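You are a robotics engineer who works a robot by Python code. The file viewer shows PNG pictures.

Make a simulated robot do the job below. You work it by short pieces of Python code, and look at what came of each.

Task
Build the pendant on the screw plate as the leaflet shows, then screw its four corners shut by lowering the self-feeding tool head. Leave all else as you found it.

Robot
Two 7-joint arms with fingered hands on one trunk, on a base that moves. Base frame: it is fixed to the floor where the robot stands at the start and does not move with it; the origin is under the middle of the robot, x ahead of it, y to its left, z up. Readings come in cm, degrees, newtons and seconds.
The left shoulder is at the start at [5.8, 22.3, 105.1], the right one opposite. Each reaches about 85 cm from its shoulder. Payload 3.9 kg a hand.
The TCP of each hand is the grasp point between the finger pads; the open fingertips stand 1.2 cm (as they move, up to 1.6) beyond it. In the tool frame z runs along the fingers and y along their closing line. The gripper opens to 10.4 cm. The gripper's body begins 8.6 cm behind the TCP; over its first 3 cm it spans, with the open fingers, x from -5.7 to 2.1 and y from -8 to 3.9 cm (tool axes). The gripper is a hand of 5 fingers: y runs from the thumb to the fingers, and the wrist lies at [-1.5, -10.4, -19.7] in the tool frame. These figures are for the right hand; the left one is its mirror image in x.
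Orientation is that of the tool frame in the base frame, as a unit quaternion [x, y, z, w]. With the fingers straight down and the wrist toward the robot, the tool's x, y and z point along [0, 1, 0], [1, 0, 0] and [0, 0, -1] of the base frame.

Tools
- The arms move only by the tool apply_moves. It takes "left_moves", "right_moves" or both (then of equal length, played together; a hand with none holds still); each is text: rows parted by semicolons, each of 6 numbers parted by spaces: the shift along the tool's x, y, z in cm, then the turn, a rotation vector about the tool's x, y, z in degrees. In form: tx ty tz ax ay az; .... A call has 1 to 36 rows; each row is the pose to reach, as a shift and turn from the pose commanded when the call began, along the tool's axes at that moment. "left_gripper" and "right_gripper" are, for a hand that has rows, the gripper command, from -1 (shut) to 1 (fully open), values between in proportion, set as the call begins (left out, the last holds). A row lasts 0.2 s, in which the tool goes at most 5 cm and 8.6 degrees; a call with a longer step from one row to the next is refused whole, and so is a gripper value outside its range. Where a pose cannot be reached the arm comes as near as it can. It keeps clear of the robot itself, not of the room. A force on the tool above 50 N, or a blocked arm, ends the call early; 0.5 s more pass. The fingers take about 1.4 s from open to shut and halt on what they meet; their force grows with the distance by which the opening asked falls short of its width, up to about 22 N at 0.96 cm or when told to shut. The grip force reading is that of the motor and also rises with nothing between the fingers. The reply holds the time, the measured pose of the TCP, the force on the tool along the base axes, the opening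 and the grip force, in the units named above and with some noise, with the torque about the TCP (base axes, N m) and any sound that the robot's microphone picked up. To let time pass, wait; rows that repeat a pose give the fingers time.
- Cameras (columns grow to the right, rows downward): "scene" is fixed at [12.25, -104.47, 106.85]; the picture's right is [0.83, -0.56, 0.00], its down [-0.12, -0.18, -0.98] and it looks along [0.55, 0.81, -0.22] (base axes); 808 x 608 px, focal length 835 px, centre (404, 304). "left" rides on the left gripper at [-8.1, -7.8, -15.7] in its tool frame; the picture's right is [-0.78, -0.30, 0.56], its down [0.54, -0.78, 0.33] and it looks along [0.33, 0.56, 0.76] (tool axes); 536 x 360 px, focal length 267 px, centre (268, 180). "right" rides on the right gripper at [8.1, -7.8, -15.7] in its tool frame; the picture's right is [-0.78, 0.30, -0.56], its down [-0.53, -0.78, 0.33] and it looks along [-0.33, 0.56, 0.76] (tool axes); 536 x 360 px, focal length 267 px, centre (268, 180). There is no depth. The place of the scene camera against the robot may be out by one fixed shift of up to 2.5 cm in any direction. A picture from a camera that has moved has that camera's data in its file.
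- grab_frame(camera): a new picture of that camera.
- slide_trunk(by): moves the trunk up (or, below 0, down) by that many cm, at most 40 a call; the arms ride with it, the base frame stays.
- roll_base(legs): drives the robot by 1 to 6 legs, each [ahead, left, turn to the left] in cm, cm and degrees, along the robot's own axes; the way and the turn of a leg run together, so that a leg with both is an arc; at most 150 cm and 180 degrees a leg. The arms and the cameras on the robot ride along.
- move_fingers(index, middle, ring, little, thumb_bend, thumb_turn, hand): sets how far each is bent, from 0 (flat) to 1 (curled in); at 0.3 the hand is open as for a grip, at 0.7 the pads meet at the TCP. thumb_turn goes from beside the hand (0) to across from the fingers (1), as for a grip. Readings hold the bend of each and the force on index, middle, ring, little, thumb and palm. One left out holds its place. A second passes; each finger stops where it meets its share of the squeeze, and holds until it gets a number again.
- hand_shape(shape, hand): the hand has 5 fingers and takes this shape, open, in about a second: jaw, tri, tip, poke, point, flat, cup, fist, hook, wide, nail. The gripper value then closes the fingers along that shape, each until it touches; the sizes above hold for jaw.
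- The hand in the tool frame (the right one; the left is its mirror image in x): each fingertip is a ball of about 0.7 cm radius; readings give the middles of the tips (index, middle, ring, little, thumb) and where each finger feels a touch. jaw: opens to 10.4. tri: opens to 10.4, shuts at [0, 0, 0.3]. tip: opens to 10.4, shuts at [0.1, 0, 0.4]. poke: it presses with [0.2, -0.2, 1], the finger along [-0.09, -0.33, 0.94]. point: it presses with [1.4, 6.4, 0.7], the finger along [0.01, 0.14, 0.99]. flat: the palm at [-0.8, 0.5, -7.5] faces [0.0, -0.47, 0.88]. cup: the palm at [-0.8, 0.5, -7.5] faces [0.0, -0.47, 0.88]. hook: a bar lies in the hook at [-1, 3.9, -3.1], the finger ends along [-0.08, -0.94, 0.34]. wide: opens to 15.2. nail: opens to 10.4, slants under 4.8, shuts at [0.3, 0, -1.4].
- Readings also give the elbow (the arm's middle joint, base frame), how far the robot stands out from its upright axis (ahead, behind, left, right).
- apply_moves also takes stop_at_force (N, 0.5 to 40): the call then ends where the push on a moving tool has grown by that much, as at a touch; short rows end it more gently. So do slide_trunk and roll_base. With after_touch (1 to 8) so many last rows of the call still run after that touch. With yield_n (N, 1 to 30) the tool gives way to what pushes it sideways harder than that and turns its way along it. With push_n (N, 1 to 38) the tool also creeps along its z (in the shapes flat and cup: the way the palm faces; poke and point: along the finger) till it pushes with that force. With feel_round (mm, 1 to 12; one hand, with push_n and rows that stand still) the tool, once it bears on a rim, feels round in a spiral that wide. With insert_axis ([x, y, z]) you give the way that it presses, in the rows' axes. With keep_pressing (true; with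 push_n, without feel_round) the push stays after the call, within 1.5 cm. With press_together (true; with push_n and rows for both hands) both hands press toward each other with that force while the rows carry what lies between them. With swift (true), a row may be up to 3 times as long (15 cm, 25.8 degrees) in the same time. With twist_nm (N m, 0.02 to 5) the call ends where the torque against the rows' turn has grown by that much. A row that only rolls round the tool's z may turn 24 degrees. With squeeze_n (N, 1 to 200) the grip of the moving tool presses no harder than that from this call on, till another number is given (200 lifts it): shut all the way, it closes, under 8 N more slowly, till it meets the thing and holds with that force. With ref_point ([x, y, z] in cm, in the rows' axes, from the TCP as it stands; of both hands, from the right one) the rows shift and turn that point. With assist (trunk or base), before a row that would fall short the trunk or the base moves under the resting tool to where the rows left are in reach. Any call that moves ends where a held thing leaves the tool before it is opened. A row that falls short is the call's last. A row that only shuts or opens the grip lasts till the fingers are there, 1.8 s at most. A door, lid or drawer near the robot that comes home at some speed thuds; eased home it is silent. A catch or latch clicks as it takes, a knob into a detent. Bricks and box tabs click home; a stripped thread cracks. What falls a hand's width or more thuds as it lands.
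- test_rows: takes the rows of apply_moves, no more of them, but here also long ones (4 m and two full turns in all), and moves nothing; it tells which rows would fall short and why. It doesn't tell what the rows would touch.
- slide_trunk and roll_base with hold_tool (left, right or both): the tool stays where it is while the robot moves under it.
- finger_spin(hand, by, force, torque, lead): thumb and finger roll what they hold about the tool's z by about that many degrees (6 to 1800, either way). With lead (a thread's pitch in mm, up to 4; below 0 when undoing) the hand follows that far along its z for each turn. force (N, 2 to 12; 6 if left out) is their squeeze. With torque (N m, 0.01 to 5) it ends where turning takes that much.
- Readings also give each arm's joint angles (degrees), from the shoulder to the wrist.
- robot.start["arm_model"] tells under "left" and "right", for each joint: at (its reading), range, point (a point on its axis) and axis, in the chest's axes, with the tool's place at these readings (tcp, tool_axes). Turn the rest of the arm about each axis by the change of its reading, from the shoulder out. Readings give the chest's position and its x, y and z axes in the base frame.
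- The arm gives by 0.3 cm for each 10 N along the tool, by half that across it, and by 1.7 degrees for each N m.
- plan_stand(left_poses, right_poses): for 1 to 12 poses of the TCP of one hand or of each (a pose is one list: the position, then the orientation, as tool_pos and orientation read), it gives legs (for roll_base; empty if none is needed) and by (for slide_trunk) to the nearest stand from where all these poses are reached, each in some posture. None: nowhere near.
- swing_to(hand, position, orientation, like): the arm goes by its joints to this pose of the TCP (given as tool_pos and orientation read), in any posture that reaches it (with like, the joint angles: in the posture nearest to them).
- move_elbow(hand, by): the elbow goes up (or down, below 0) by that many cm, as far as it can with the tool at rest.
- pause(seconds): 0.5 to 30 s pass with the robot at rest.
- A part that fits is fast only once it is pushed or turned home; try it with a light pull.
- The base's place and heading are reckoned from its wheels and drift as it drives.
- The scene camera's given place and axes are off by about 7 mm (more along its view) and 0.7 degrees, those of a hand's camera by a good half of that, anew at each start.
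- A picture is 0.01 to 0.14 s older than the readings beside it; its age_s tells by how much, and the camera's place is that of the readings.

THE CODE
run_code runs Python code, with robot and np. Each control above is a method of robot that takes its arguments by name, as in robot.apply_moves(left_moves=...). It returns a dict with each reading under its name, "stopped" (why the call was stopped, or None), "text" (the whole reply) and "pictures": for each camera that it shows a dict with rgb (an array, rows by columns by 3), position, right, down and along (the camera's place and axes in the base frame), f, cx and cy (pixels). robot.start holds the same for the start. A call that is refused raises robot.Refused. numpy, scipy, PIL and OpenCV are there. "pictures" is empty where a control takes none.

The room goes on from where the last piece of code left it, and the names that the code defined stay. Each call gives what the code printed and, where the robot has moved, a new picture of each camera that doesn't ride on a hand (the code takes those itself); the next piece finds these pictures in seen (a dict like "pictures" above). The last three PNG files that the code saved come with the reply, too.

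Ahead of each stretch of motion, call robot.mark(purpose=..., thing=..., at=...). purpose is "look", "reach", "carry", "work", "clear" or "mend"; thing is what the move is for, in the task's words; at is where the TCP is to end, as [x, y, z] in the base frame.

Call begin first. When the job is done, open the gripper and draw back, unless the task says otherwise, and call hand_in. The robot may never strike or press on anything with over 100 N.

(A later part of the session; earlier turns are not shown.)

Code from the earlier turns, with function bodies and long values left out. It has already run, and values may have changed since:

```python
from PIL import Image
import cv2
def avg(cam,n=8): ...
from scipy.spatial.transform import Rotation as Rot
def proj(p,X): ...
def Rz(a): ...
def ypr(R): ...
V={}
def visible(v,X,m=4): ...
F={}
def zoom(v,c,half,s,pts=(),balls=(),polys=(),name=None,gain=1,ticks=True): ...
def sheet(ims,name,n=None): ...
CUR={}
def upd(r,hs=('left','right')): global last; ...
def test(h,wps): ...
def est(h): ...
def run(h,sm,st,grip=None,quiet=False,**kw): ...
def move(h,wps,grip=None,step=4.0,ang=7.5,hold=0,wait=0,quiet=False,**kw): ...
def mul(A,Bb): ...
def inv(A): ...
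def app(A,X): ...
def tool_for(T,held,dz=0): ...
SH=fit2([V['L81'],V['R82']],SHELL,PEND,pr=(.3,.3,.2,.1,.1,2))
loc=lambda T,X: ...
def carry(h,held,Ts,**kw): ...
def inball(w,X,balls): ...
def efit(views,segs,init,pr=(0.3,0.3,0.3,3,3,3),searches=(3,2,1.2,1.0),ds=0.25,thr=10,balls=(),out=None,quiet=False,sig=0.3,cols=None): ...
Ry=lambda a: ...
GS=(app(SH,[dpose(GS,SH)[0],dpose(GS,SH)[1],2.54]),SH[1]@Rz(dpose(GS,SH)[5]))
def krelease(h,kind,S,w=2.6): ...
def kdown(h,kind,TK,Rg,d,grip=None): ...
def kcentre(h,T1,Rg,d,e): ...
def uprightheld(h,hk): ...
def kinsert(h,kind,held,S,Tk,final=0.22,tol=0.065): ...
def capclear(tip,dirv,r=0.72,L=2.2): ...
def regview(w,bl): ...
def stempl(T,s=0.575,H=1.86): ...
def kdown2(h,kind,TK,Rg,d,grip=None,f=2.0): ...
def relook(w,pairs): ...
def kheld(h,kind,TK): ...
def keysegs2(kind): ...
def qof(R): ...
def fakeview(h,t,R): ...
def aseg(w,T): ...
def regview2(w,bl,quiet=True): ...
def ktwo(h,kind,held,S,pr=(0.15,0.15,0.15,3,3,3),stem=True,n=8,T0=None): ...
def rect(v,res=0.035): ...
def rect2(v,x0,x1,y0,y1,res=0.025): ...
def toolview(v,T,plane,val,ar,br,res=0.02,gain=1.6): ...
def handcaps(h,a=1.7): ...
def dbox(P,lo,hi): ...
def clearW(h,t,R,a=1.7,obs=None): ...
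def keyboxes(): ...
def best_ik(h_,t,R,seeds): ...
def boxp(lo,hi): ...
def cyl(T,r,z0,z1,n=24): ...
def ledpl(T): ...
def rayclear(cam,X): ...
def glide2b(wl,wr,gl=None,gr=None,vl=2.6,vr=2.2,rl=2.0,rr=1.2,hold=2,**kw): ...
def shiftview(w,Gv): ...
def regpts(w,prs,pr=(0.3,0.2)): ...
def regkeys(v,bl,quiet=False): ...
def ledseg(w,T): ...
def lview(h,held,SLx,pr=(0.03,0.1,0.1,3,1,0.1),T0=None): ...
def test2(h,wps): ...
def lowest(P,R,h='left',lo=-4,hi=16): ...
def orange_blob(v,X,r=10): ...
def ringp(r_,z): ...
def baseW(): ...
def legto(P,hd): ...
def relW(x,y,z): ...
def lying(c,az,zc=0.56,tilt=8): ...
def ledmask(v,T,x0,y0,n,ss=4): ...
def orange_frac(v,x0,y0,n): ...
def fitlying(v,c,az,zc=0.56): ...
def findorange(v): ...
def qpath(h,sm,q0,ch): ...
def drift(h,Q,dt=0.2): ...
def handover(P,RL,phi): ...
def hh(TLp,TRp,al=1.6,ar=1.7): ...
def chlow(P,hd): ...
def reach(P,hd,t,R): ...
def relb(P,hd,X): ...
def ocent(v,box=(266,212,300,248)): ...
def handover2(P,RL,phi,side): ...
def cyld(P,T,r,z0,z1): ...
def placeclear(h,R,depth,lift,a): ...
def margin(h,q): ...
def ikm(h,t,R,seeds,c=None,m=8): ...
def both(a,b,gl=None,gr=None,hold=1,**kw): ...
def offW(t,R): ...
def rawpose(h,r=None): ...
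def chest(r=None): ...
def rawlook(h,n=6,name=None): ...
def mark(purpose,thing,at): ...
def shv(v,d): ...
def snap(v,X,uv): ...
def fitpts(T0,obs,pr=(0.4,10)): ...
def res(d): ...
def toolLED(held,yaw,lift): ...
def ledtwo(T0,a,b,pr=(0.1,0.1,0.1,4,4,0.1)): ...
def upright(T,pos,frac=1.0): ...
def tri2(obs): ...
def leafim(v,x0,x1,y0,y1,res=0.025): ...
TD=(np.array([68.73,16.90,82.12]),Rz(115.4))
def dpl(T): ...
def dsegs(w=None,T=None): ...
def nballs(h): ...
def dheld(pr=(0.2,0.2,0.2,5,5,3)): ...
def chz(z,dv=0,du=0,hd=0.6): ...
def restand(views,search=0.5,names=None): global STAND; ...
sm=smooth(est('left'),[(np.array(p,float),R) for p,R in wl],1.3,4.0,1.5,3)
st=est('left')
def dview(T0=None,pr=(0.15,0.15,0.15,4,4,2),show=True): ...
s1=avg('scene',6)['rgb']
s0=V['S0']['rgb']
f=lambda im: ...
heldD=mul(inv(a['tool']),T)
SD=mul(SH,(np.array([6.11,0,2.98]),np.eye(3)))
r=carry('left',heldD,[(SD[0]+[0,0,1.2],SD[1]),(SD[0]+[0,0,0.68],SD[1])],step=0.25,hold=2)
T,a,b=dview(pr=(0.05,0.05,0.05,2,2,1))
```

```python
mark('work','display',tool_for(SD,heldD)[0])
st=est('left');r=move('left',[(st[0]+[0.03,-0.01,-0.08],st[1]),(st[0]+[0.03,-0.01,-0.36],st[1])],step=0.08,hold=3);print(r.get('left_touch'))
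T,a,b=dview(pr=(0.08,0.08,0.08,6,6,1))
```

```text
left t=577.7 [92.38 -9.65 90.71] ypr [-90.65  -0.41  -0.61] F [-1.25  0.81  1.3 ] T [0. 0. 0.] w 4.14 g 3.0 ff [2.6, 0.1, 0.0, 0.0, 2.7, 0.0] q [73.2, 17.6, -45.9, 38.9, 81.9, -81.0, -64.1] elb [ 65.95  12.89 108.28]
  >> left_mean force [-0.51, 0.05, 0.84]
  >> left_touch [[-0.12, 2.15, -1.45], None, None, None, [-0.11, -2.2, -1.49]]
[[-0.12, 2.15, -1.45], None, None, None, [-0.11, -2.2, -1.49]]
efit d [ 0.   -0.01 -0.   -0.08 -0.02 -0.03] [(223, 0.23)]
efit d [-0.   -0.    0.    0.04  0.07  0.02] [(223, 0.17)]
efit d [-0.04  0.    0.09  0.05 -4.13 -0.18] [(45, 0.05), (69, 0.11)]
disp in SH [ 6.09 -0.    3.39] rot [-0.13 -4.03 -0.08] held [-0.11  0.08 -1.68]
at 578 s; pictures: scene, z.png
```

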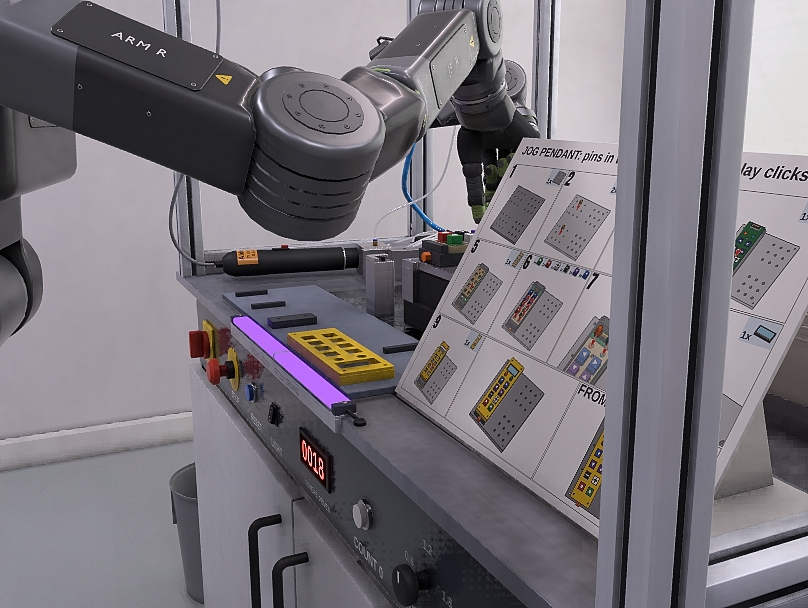

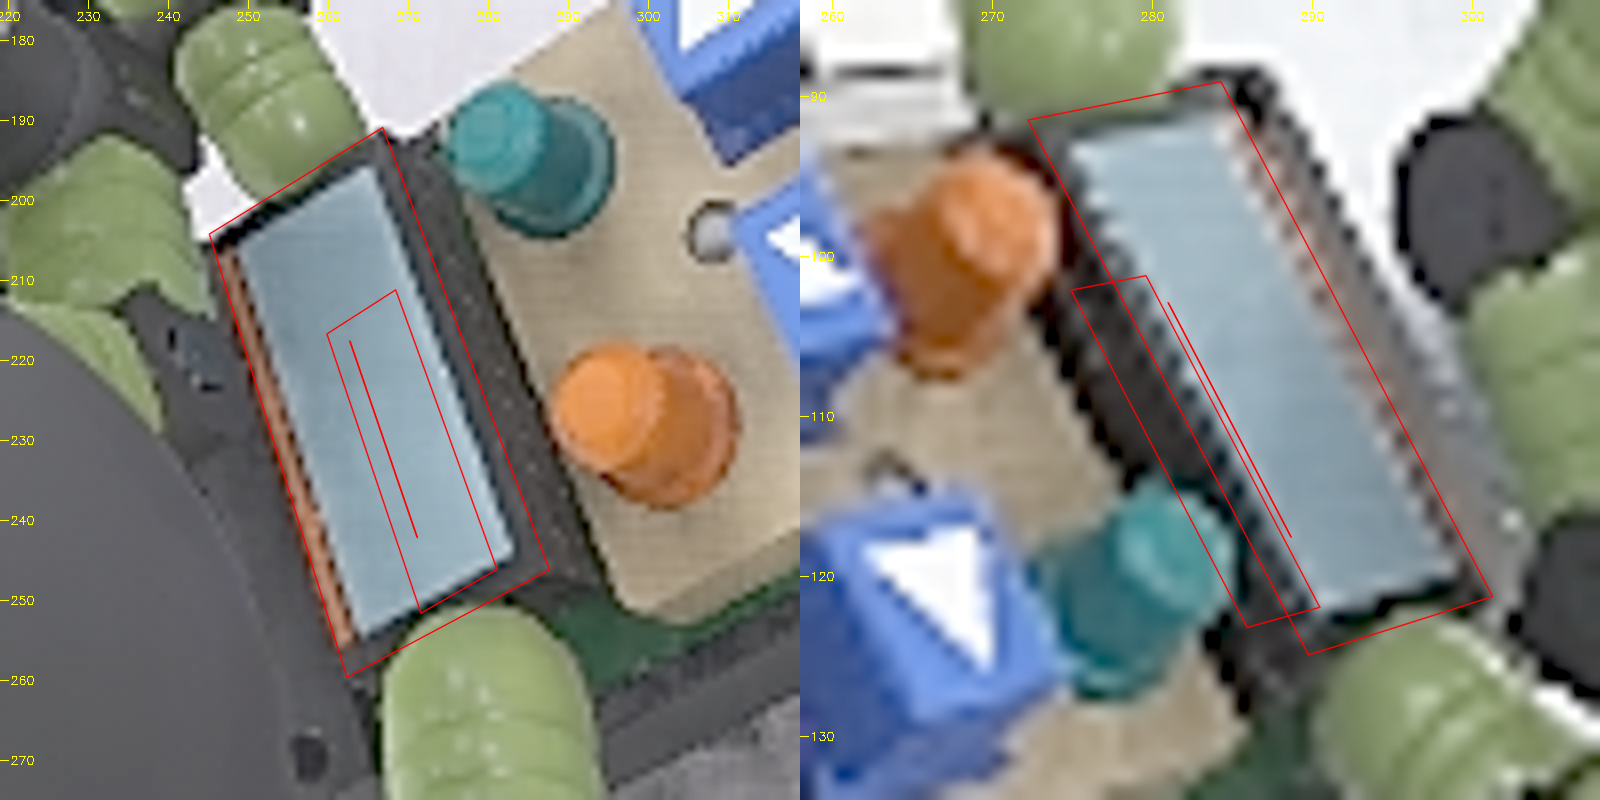

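```python
def face(v,T,p0,e1,e2,L1,L2,res=0.012,lo=10,hi=110):
    s,t=np.meshgrid(np.arange(-0.2,L1+0.2,res),np.arange(-0.2,L2+0.2,res));P=np.array(p0)+s[...,None]*np.array(e1)+t[...,None]*np.array(e2)
    uv=proj(v,P@T[1].T+T[0]).astype(np.float32)-0.5;im=cv2.remap(v['rgb'],uv[...,0],uv[...,1],cv2.INTER_CUBIC).astype(float)
    return np.clip((im-lo)/(hi-lo)*255,0,255).astype(np.uint8)
rows=[]
for k,T_ in (('L153',TD),('L69',TD),('L190',TD),('L338',(np.array([68.84,16.98,82.13]),Rz(115.3)))):
    v=V[k];T_=efit([v],dsegs,T_,pr=(0.2,0.2,0.02,.1,.1,1),quiet=True)
    rows.append(np.hstack([face(v,T_,[-.98,2.17,0],[0,-1,0],[0,0,-1],4.34,.95),face(v,T_,[.98,2.17,0],[-1,0,0],[0,0,-1],1.96,.95)]))
Image.fromarray(np.vstack(rows)).resize((1188,904)).save('z.png')
ims=[]
for k in [k for k in V if V[k]['h']!='scene' and 'position' in V[k]]:
    pass
```

```text
at 578 s; pictures: z.png
```

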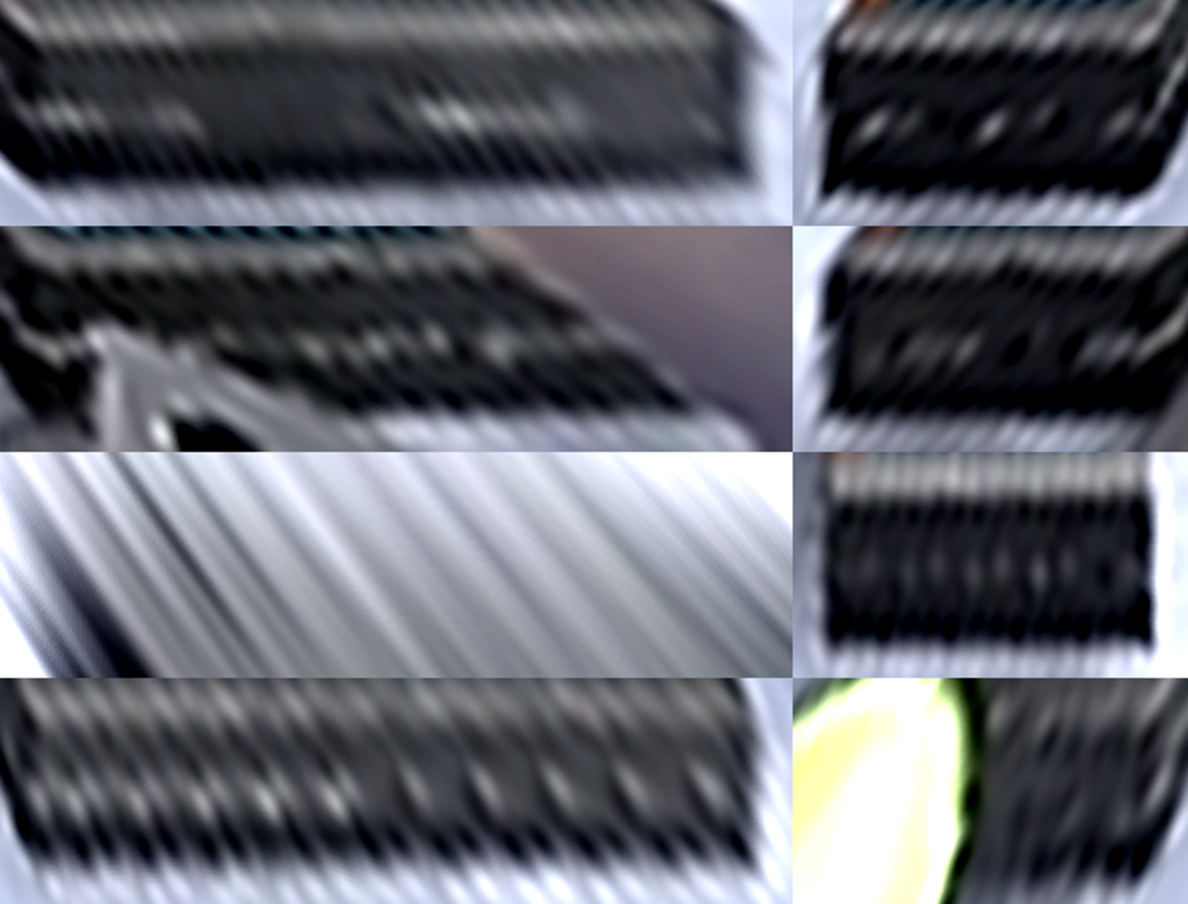

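```python
print({k:np.round(F[k]['X'],2).tolist() for k in ('b1','b2','b3','b4','g1','g2','gO','gT','s1','s2','s3','s4')})
BX=app(SH,[6.58,0,2.45]);cand=[]
for k,v in V.items():
    if 'rgb' in v and v['h']!='scene' and 'position' in v and int(k[1:])>120:
        vv=dict(v);vv['nomask']=False
        if all(visible(vv,BX+o,8) for o in ([0,1.3,0],[0,-1.3,0])):
            u=proj(v,BX).astype(int);c_=v['rgb'][u[1]-4:u[1]+5,u[0]-4:u[0]+5].astype(int);ye=((c_[...,0]>c_[...,2]+45)&(c_[...,1]>c_[...,2]+30)&(c_[...,0]>c_[...,1])).sum()
            d=BX-v['position']
            if ye>8: cand.append((round(float(d@v['along']),1),k,round(np.degrees(np.arctan2(d[1],d[0]))),round(np.degrees(np.arctan2(-d[2],np.hypot(d[0],d[1]))))))
print(sorted(cand))
```

```text
{'b1': [61.15, 11.22, 82.94], 'b2': [61.13, 6.29, 82.46], 'b3': [62.46, 12.31, 83.04], 'b4': [59.86, 12.32, 83.02], 'g1': [69.3, -16.8, 82.06], 'g2': [69.1, -21.75, 82.05], 'gO': [70.36, -22.9, 82.06], 'gT': [67.76, -22.8, 82.06], 's1': [71.8, -3.5, 83.86], 's2': [67.2, -3.47, 83.87], 's3': [71.92, 12.52, 83.87], 's4': [67.31, 12.54, 83.91]}
[(15.3, 'R139', -146, 82), (16.7, 'R138', -137, 82), (17.4, 'R136', 133, 84), (22.9, 'L193', 29, 52), (23.0, 'L194', 29, 52), (23.5, 'R223', 20, 39), (23.8, 'L187', 42, 49), (23.8, 'L192', 29, 53), (24.1, 'R225', 19, 40), (24.2, 'L186', 42, 50), (24.2, 'R221', 19, 40), (24.4, 'L185', 42, 49), (24.9, 'R219', 21, 40), (26.5, 'R335', 11, 49), (27.6, 'L157', -49, 12), (27.9, 'L159', -48, 11), (27.9, 'L160', -48, 11), (29.6, 'L156', -48, 11), (30.8, 'L161', -46, 12), (30.8, 'L162', -46, 12), (31.2, 'L344', -18, 33), (31.9, 'R345', 18, 39), (31.9, 'R347', 18, 39), (32.0, 'L334', -51, 35), (32.0, 'L336', -51, 35), (32.2, 'L272', -52, 35), (32.2, 'L274', -52, 35), (32.2, 'L275', -52, 35), (32.2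, 'L277', -52, 35), (32.3, 'L279', -52, 35), (32.3, 'L281', -52, 35), (32.3, 'L283', -52, 35), (32.3, 'L285', -52, 35), (35.8, 'R148', 4, 37), (35.8, 'R164', 4, 37), (35.8, 'R166', 4, 37), (35.8, 'R168', 4, 37), (35.8, 'R170', 4, 37), (35.9, 'R144', 4, 37), (35.9, 'R151', 4, 37), (38.9, 'R251', 19, 27), (38.9, 'R256', 19, 27), (38.9, 'R258', 19, 27), (38.9, 'R260', 19, 27), (38.9, 'R262', 19, 27), (38.9, 'R264', 19, 27), (41.4, 'L183', -40, 8), (41.4, 'L184', -40, 8), (42.0, 'L182', -40, 10), (44.1, 'L180', -40, 12)]
at 578 s; pictures: none, as the robot has not moved
```

```python
def ovT(v,T,z,xr,yr,res=0.012,gain=1.5):
    xs=np.arange(xr[1],xr[0],-res);ys=np.arange(yr[1],yr[0],-res);X,Y=np.meshgrid(xs,ys,indexing='ij')
    uv=proj(v,np.stack([X,Y,np.full_like(X,z)],-1)@T[1].T+T[0]).astype(np.float32)-0.5
    im=cv2.remap((255*(v['rgb']/255.)**(1/gain)).astype(np.uint8),uv[...,0],uv[...,1],cv2.INTER_CUBIC)
    for x in np.arange(np.ceil(xr[0]*2)/2,xr[1],0.5):
        i=int(round((xr[1]-x)/res));cv2.putText(im,str(x),(2,i+4),0,0.4,(255,0,0),1)
        for y in np.arange(np.ceil(yr[0]*2)/2,yr[1],0.5): cv2.circle(im,(int(round((yr[1]-y)/res)),i),1,(255,0,0),-1)
    for y in np.arange(np.ceil(yr[0]),yr[1],1): cv2.putText(im,str(int(y)),(int(round((yr[1]-y)/res))-5,12),0,0.4,(255,0,0),1)
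    return im
r1=np.hstack([ovT(V[k],SH,2.46,(4.5,9),(-3.1,3.1)) for k in ('R139','R138','R136')]);r2=np.hstack([ovT(V[k],SH,2.75,(4.5,9),(-3.1,3.1)) for k in ('R139','R138','R136')])
Image.fromarray(np.vstack([r1,r2])).save('z.png');print([np.round(loc(SH,V[k]['position']),1) for k in ('R139','R138','R136')])
```

```text
[array([ 8.6,  1.4, 19.3]), array([ 8.6,  1.9, 20.7]), array([ 8. , -1.5, 20.8])]
at 578 s; pictures: z.png
```

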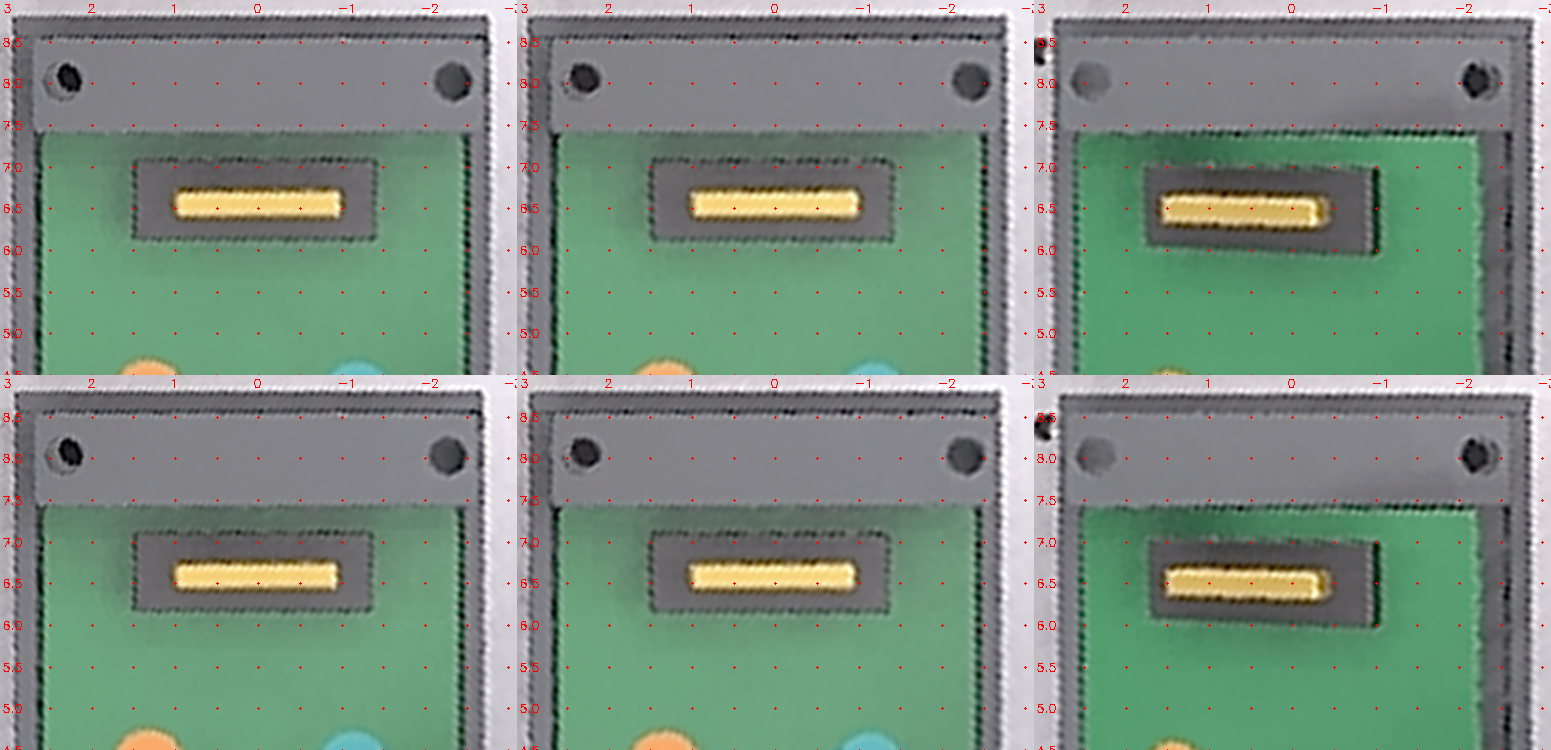

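```python
heldD=mul(inv(a['tool']),T)
r=carry('left',heldD,[(app(SH,[6.11,0,3.44]),SH[1])],step=0.1,ang=1.5,hold=3,grip=-1,squeeze_n=8);print(r.get('left_touch'),r['left_fingertips'][0],r['left_fingertips'][4])
T,a,b=dview(pr=(0.08,0.08,0.08,6,6,1))
```

```text
left t=579.0 [92.37 -9.6  90.67] ypr [-90.68  -0.42  -4.41] F [-0.26  0.36  1.8 ] T [ 0.02  0.   -0.02] w 4.04 g 8.3 ff [6.5, 0.0, 0.1, 0.0, 6.9, 0.0] q [76.3, 14.3, -45.6, 29.3, 82.8, -83.6, -67.2] elb [ 66.24  10.29 109.76]
  >> left_mean force [-0.13, 0.2, 0.96]
  >> left_touch [[-0.28, 2.25, -1.43], None, None, None, [-0.15, -2.29, -1.42]]
[[-0.28, 2.25, -1.43], None, None, None, [-0.15, -2.29, -1.42]] [-0.22, 2.68, -1.36] [-0.1, -2.76, -1.49]
efit d [-0.   -0.01 -0.04 -0.02 -0.03 -0.08] [(75, 0.25)]
efit d [-0.01 -0.    0.    0.04  0.06  0.01] [(223, 0.17)]
efit d [-0.05  0.09  0.12  0.57 -3.31 -1.25] [(45, 0.08), (49, 0.08)]
disp in SH [5.96 0.36 3.54] rot [ 0.47 -3.52 -1.44] held [-0.17 -0.   -1.8 ]
at 579 s; pictures: scene, z.png
```

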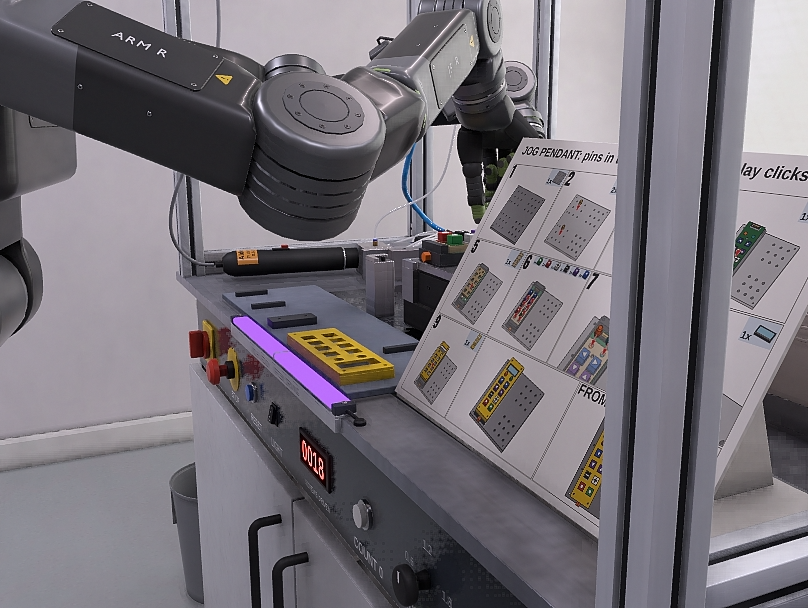

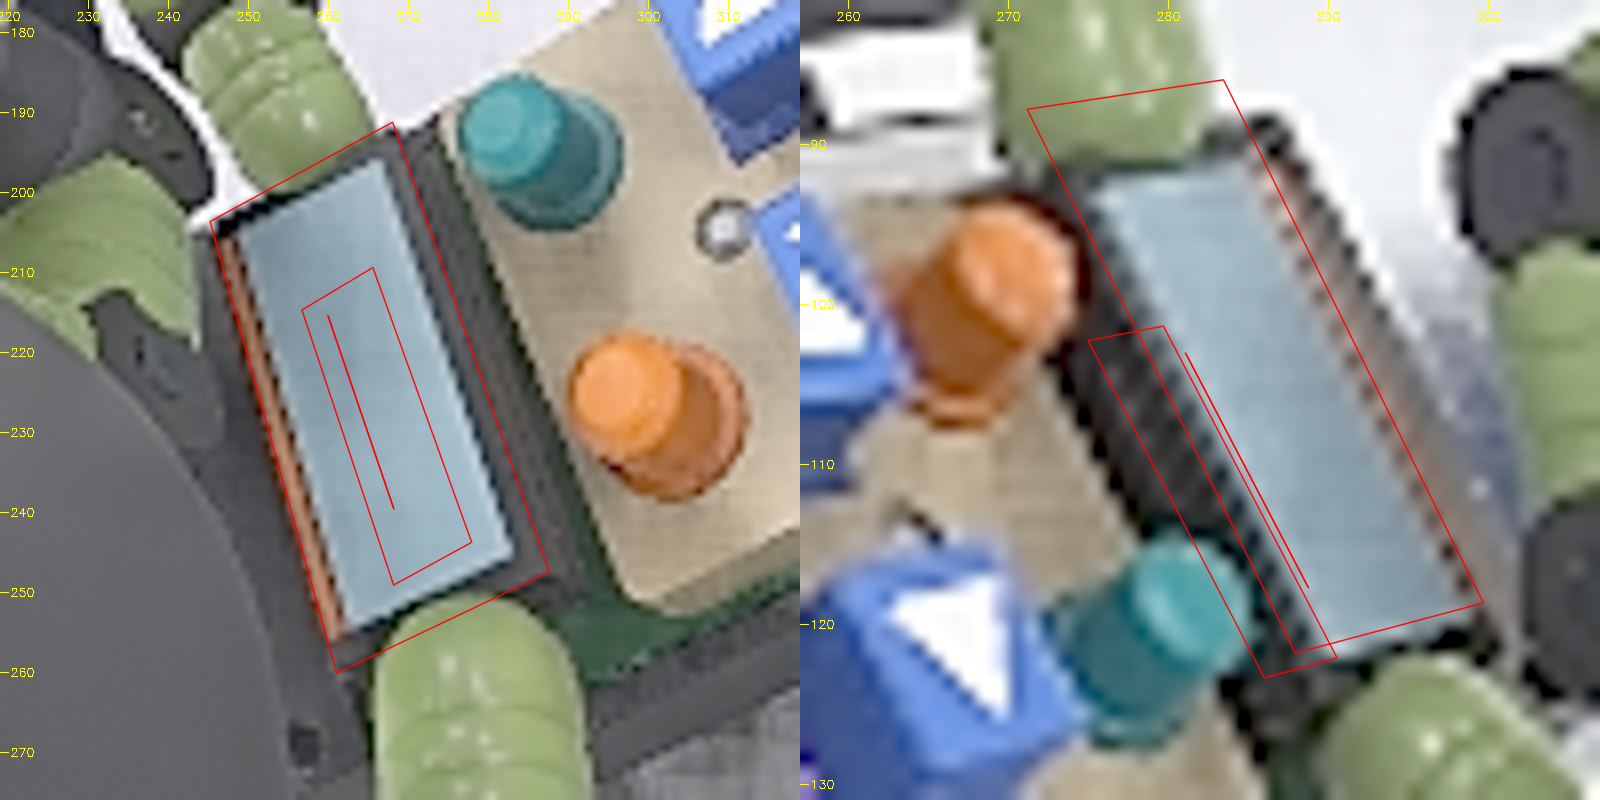

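```python
def regwide(w,bl):
    best=None
    for o in ([0,0,0],[.15,0,0],[-.15,0,0],[0,.15,0],[0,-.15,0],[0,.3,0],[0,-.3,0],[.3,0,0],[-.3,0,0]):
        v=shv(w,np.array(o,float));v=shiftview(v,efit([v],aseg,GS,pr=(0.2,0.2,0.2,0.2,0.2,0.2),ds=0.25,searches=(3,2),balls=bl,quiet=True))
        sc_=edgescore(v,bl)
        if best is None or sc_>best[0]: best=(sc_,v)
    return regkeys(regkeys(best[1],bl,True),bl)
def edgescore(v,bl,segs=None,T=None):
    T=T or GS;g=v['rgb'].astype(np.float32);gx=cv2.Sobel(g,-1,1,0);gy=cv2.Sobel(g,-1,0,1);s=0
    for sg in (segs or aseg)(v,T):
        P,Q=sg[:2];X=app(T,[P+(Q-P)*t for t in (0.25,0.5,0.75)]);u=proj(v,X);e=u[2]-u[0];
        if np.linalg.norm(e)<0.3 or not visible(v,X[1],3) or inball(v,X[1],bl): continue
        e/=np.linalg.norm(e);m=(u-0.5).astype(np.float32)[None]
        s+=np.minimum(np.linalg.norm(cv2.remap(gx,m[...,0],m[...,1],1)*e[1]-cv2.remap(gy,m[...,0],m[...,1],1)*e[0],axis=-1),300).sum()
    return s
def dview(T0=None,pr=(0.15,0.15,0.15,4,4,2),show=True,fing=True):
    wl_=rawlook('left',8);wr_=rawlook('right',8);wl_['nomask']=False;wr_['nomask']=False
    Tm=mul(wl_['tool'],heldD) if T0 is None else T0;fb=nballs('left') if fing else []
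    bl=fb+[(app(Tm,[0,y,-0.4]),1.2) for y in (-1.5,0,1.5)]
    a=regwide(wl_,bl);b=regwide(wr_,bl);CUR['left']=a['tool'];CUR['right']=b['tool']
    Tm=mul(a['tool'],heldD) if T0 is None else T0
    T=efit([a,b],dsegs,Tm,pr=pr,ds=0.15,searches=(2.5,1.5,1),balls=fb)
    print('top',loc(SH,T[0]),'bottom',loc(SH,app(T,[0,0,-0.95])),'rot',Rot.from_matrix(SH[1].T@T[1]).as_rotvec(degrees=True),'held',loc(a['tool'],T[0]))
    if show:
        sheet([zoom(a,proj(a,app(T,[0,0,-0.7])),50,8,polys=dpl(T)[1:2],gain=1.6),zoom(b,proj(b,app(T,[0,0,-0.7])),25,16,polys=dpl(T)[1:2],gain=1.6)],'z.png')
    return T,a,b
T,a,b=dview(pr=(0.1,0.1,0.1,6,6,2))
```

```text
efit d [ 0.   -0.   -0.   -0.06 -0.01 -0.03] [(222, 0.24)]
efit d [-0.01 -0.    0.01  0.04  0.05  0.01] [(223, 0.16)]
efit d [ 0.    0.02 -0.01 -0.13 -3.84 -1.63] [(45, 0.06), (65, 0.04)]
top [6.15 0.04 3.38] bottom [6.22 0.03 2.43] rot [-0.1  -4.03 -1.74] held [-0.1   0.06 -1.68]
at 579 s; pictures: z.png
```

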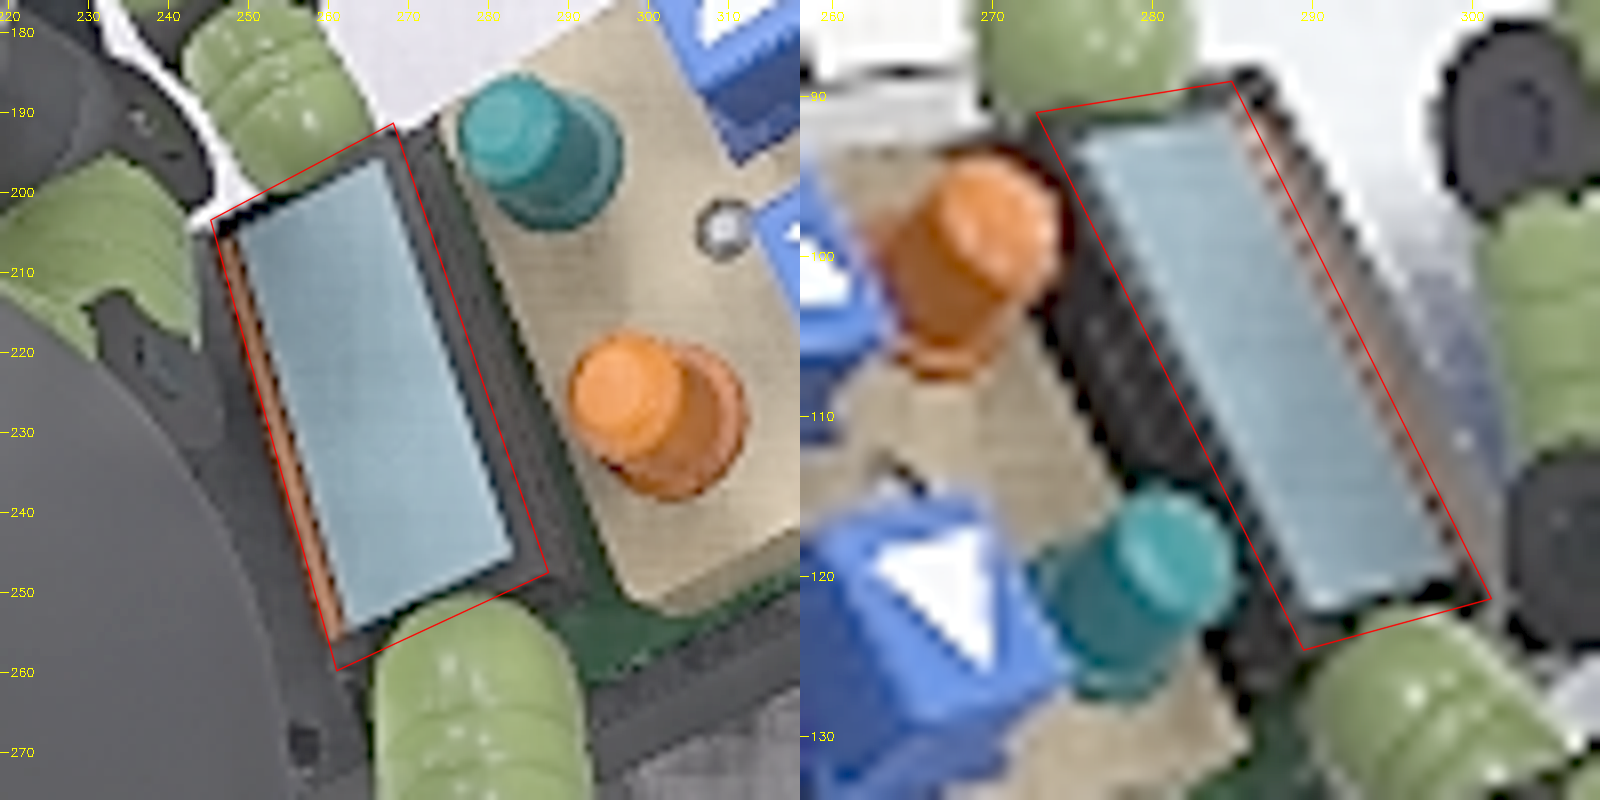

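```python
heldD=mul(inv(a['tool']),T)
st=est('left');tgt=(app(SH,[6.10,0.0,3.62]),SH[1])
r=move('left',[(st[0]+[0,0,0.25],st[1])],step=0.13,hold=1,grip=-1,squeeze_n=13);print(r.get('left_touch'),r['left_fingertips'][0],r['left_fingertips'][4])
T,a,b=dview(pr=(0.1,0.1,0.1,6,6,2));heldD=mul(inv(a['tool']),T)
TT=tool_for(tgt,heldD);print(TT[0],ypr(TT[1]));test('left',[TT,(TT[0]-[0,0,1],TT[1])])
```

```text
left t=580.0 [92.28 -9.49 90.84] ypr [-90.79  -0.41  -4.41] F [ 0.61 -0.61  0.3 ] T [-0.01 -0.01  0.01] w 4.04 g 13.0 ff [11.8, 0.0, 0.0, 0.0, 11.8, 0.1] q [76.4, 14.4, -45.6, 29.4, 82.8, -83.8, -67.1] elb [ 66.49  10.87 109.66]
  >> left_touch [[-0.02, 2.19, -1.22], None, None, None, [0.02, -2.18, -1.15]]
[[-0.02, 2.19, -1.22], None, None, None, [0.02, -2.18, -1.15]] [-0.09, 2.6, -1.4] [0.0, -2.71, -1.52]
efit d [ 0.   -0.   -0.   -0.05 -0.01 -0.01] [(223, 0.24)]
efit d [-0.   -0.    0.    0.05  0.04  0.  ] [(223, 0.16)]
efit d [ 0.   -0.04  0.04  1.2  -2.22  0.98] [(45, 0.09), (66, 0.15)]
top [6.19 0.04 3.6 ] bottom [6.29 0.06 2.66] rot [ 1.23 -6.24 -0.82] held [-0.1   0.1  -1.71]
[92.17 -9.7  90.95] [-89.65   0.67 -10.75]
TEST left hand would fall short: row 2 (row 2: the arm is stretched; short by 0.9 cm and 2.0 degrees; the last pose is in reach with the trunk moved by -15.0 cm; with assist the robot looks for a place from which the rows are in reach)
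at 580 s; pictures: scene, z.png
```

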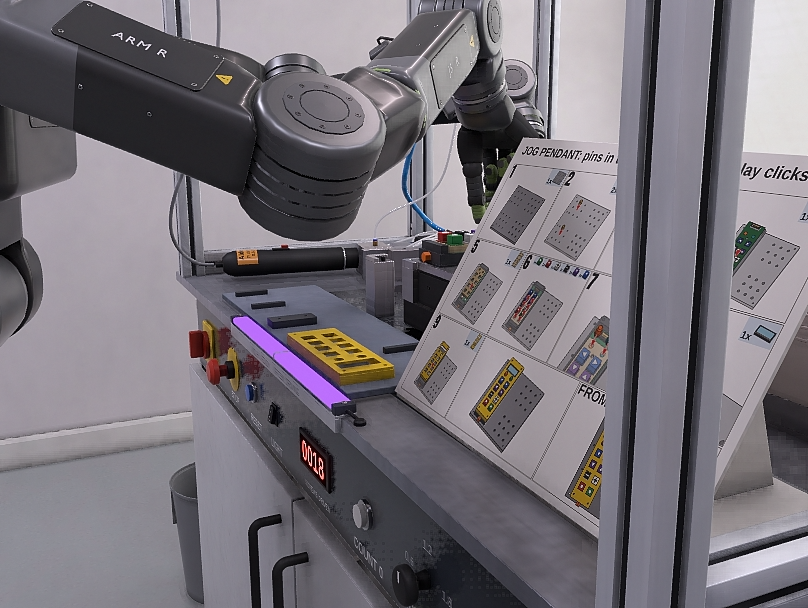

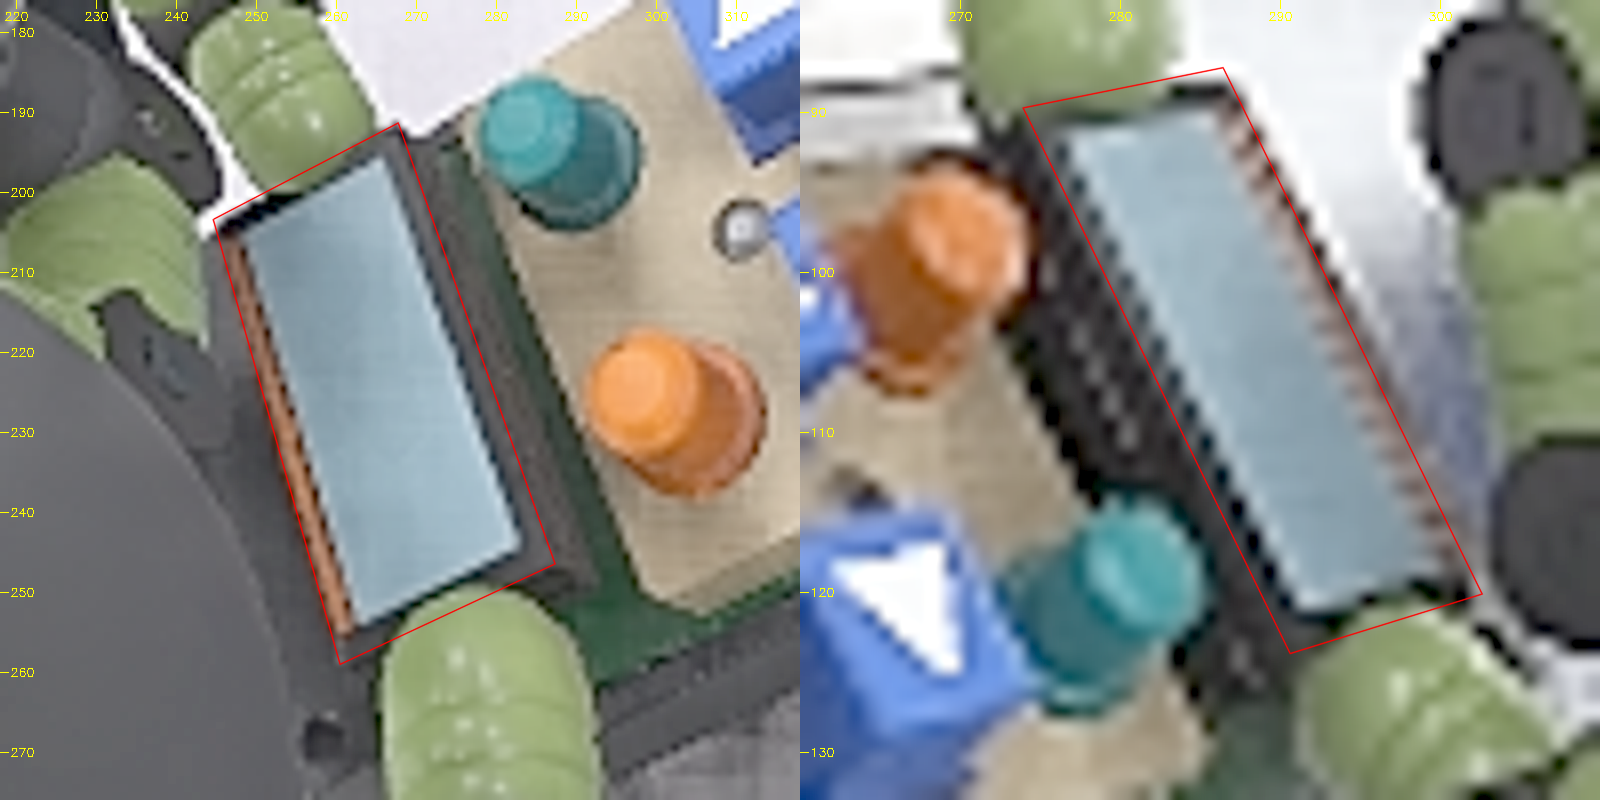

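```python
r1=np.hstack([ovT(v,SH,2.54,(3,7.5),(-3.1,3.1)) for v in (a,b,V['R335'])]);Image.fromarray(r1).save('z.png')
```

```text
at 580 s; pictures: z.png
```

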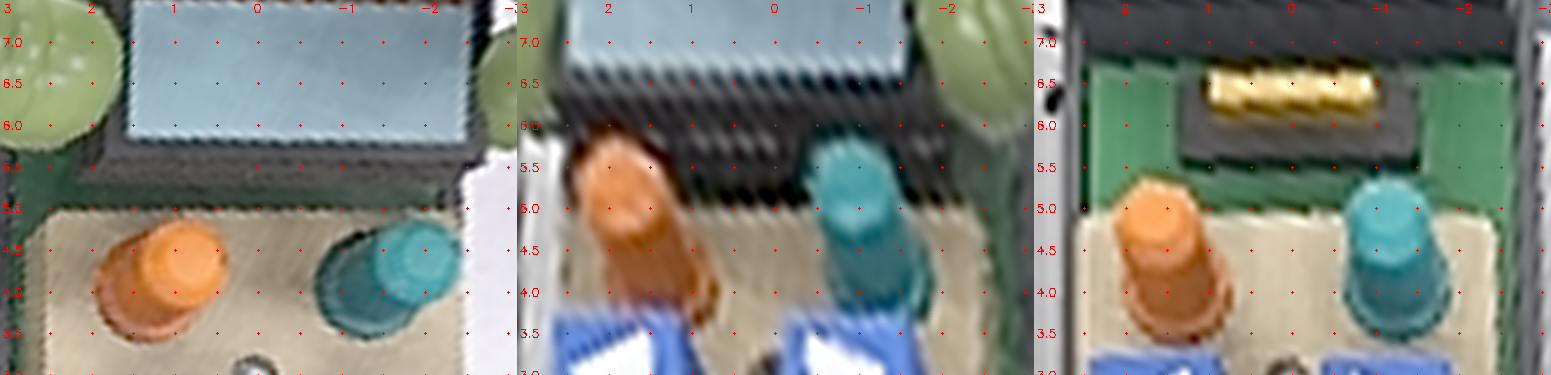

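```python
mark('mend','display',CUR['left'][0]+[-0.5,0,-0.2])
T1=(T[0]+[0,0,0.25],T[1]);T2=(app(SH,[5.69,0.0,3.83]),Rz(0.8)@T[1])
r=carry('left',heldD,[T1,T2],step=0.2,hold=2)
T,a,b=dview(pr=(0.1,0.1,0.1,6,6,2));heldD=mul(inv(a['tool']),T);print('near edge',[loc(SH,app(T,[-0.98,y,-0.95])) for y in (2.17,-2.17)])
```

```text
left t=581.5 [92.04 -9.56 91.17] ypr [-89.64  -0.56  -4.53] F [0.89 0.75 0.4 ] T [ 0.   -0.01  0.  ] w 4.04 g 13.1 ff [11.7, 0.0, 0.0, 0.0, 11.8, 0.0] q [74.7, 16.3, -45.3, 35.1, 82.6, -83.7, -63.1] elb [ 66.43  11.84 108.81]
  >> left_mean force [-0.03, -0.11, 0.11]
  >> left_touch [[0.04, 2.15, -1.23], None, None, None, [-0.06, -2.24, -1.26]]
efit d [ 0.   -0.   -0.   -0.06 -0.01 -0.01] [(223, 0.27)]
efit d [-0.   -0.    0.    0.05  0.04  0.  ] [(223, 0.16)]
efit d [ 0.01 -0.01 -0.04 -0.29  1.23  0.01] [(45, 0.05), (64, 0.09)]
top [5.71 0.03 3.93] bottom [5.79 0.04 2.98] rot [ 0.95 -4.97  0.25] held [-0.09  0.11 -1.68]
near edge [array([4.8 , 2.21, 2.93]), array([ 4.83, -2.13,  2.86])]
at 581 s; pictures: scene, z.png
```

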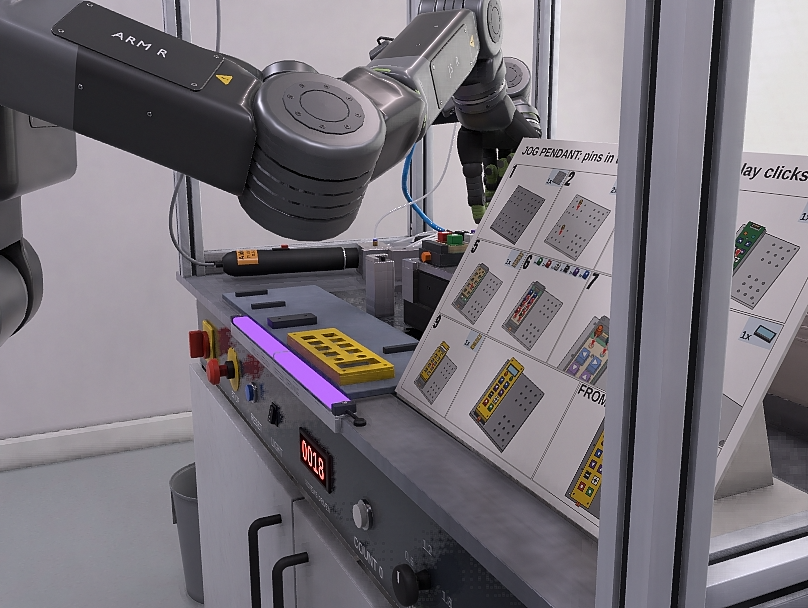

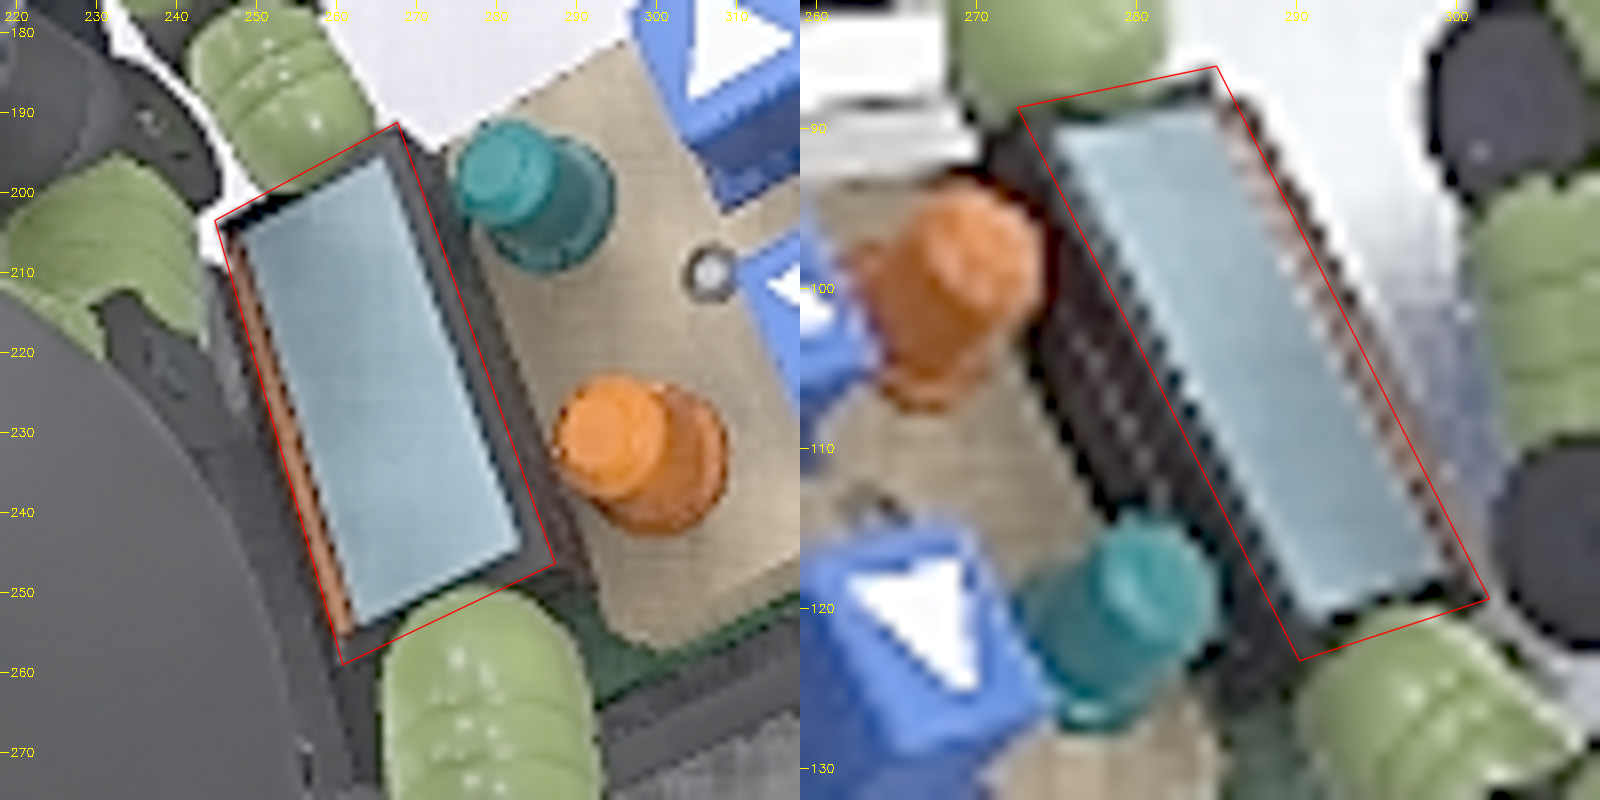

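```python
st=est('left');pa_=st[0]+st[1]@[-0.05,0,-1.3]
def rollabout(st,p,deg,dz,ax=(0,1.,0)):
    Q=Rot.from_rotvec(np.array(ax)*deg,degrees=True).as_matrix();return (p+Q@(st[0]-p)+[0,0,dz],Q@st[1])
w=[rollabout(st,pa_,0,-0.36),rollabout(st,pa_,-2.5,-0.62)];print(ypr(w[1][1]))
r=move('left',w,step=0.08,ang=1,hold=2,stop_at_force=6);print(r.get('left_touch'))
T,a,b=dview(pr=(0.1,0.1,0.1,6,8,2));heldD=mul(inv(a['tool']),T);print('near edge',[loc(SH,app(T,[-0.98,y,-0.95])) for y in (2.17,-2.17)])
```

```text
[-89.43  -0.49  -2.04]
STOPPED: stopped in row 9 (left hand): the force on the tool changed by as much as was asked; the commanded pose now lies on the row's line, as far along as the tool got
left t=583.7 [91.71 -9.68 91.15] ypr [-89.98  -0.43  -3.14] F [0.58 0.19 3.  ] T [ 0.05  0.02 -0.04] w 3.37 g 7.3 ff [4.0, 0.0, 0.1, 0.0, 8.2, 0.0] q [73.6, 17.3, -45.3, 38.5, 82.0, -82.9, -62.0] elb [ 66.19  12.58 108.08]
  >> left_touch [[-0.18, 2.21, -1.34], None, None, None, [-0.09, -2.3, -1.14]]
  >> stopped in row 9 (left hand) the force on the tool changed by as much as was asked; the commanded pose now lies on the row's line, as far along as the tool got
[[-0.18, 2.21, -1.34], None, None, None, [-0.09, -2.3, -1.14]]
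efit d [ 0.   -0.   -0.   -0.04 -0.02 -0.03] [(223, 0.23)]
efit d [-0.    0.    0.    0.05  0.03  0.  ] [(223, 0.17)]
efit d [  0.16   0.1   -0.14 -10.31  13.09  -1.56] [(39, 0.13), (60, 0.14)]
top [5.74 0.05 3.76] bottom [ 5.62 -0.1   2.83] rot [-9.4   6.83 -1.02] held [ 0.08  0.01 -1.55]
near edge [array([4.67, 2.07, 2.59]), array([ 4.63, -2.21,  3.3 ])]
at 584 s; pictures: scene, z.png
```

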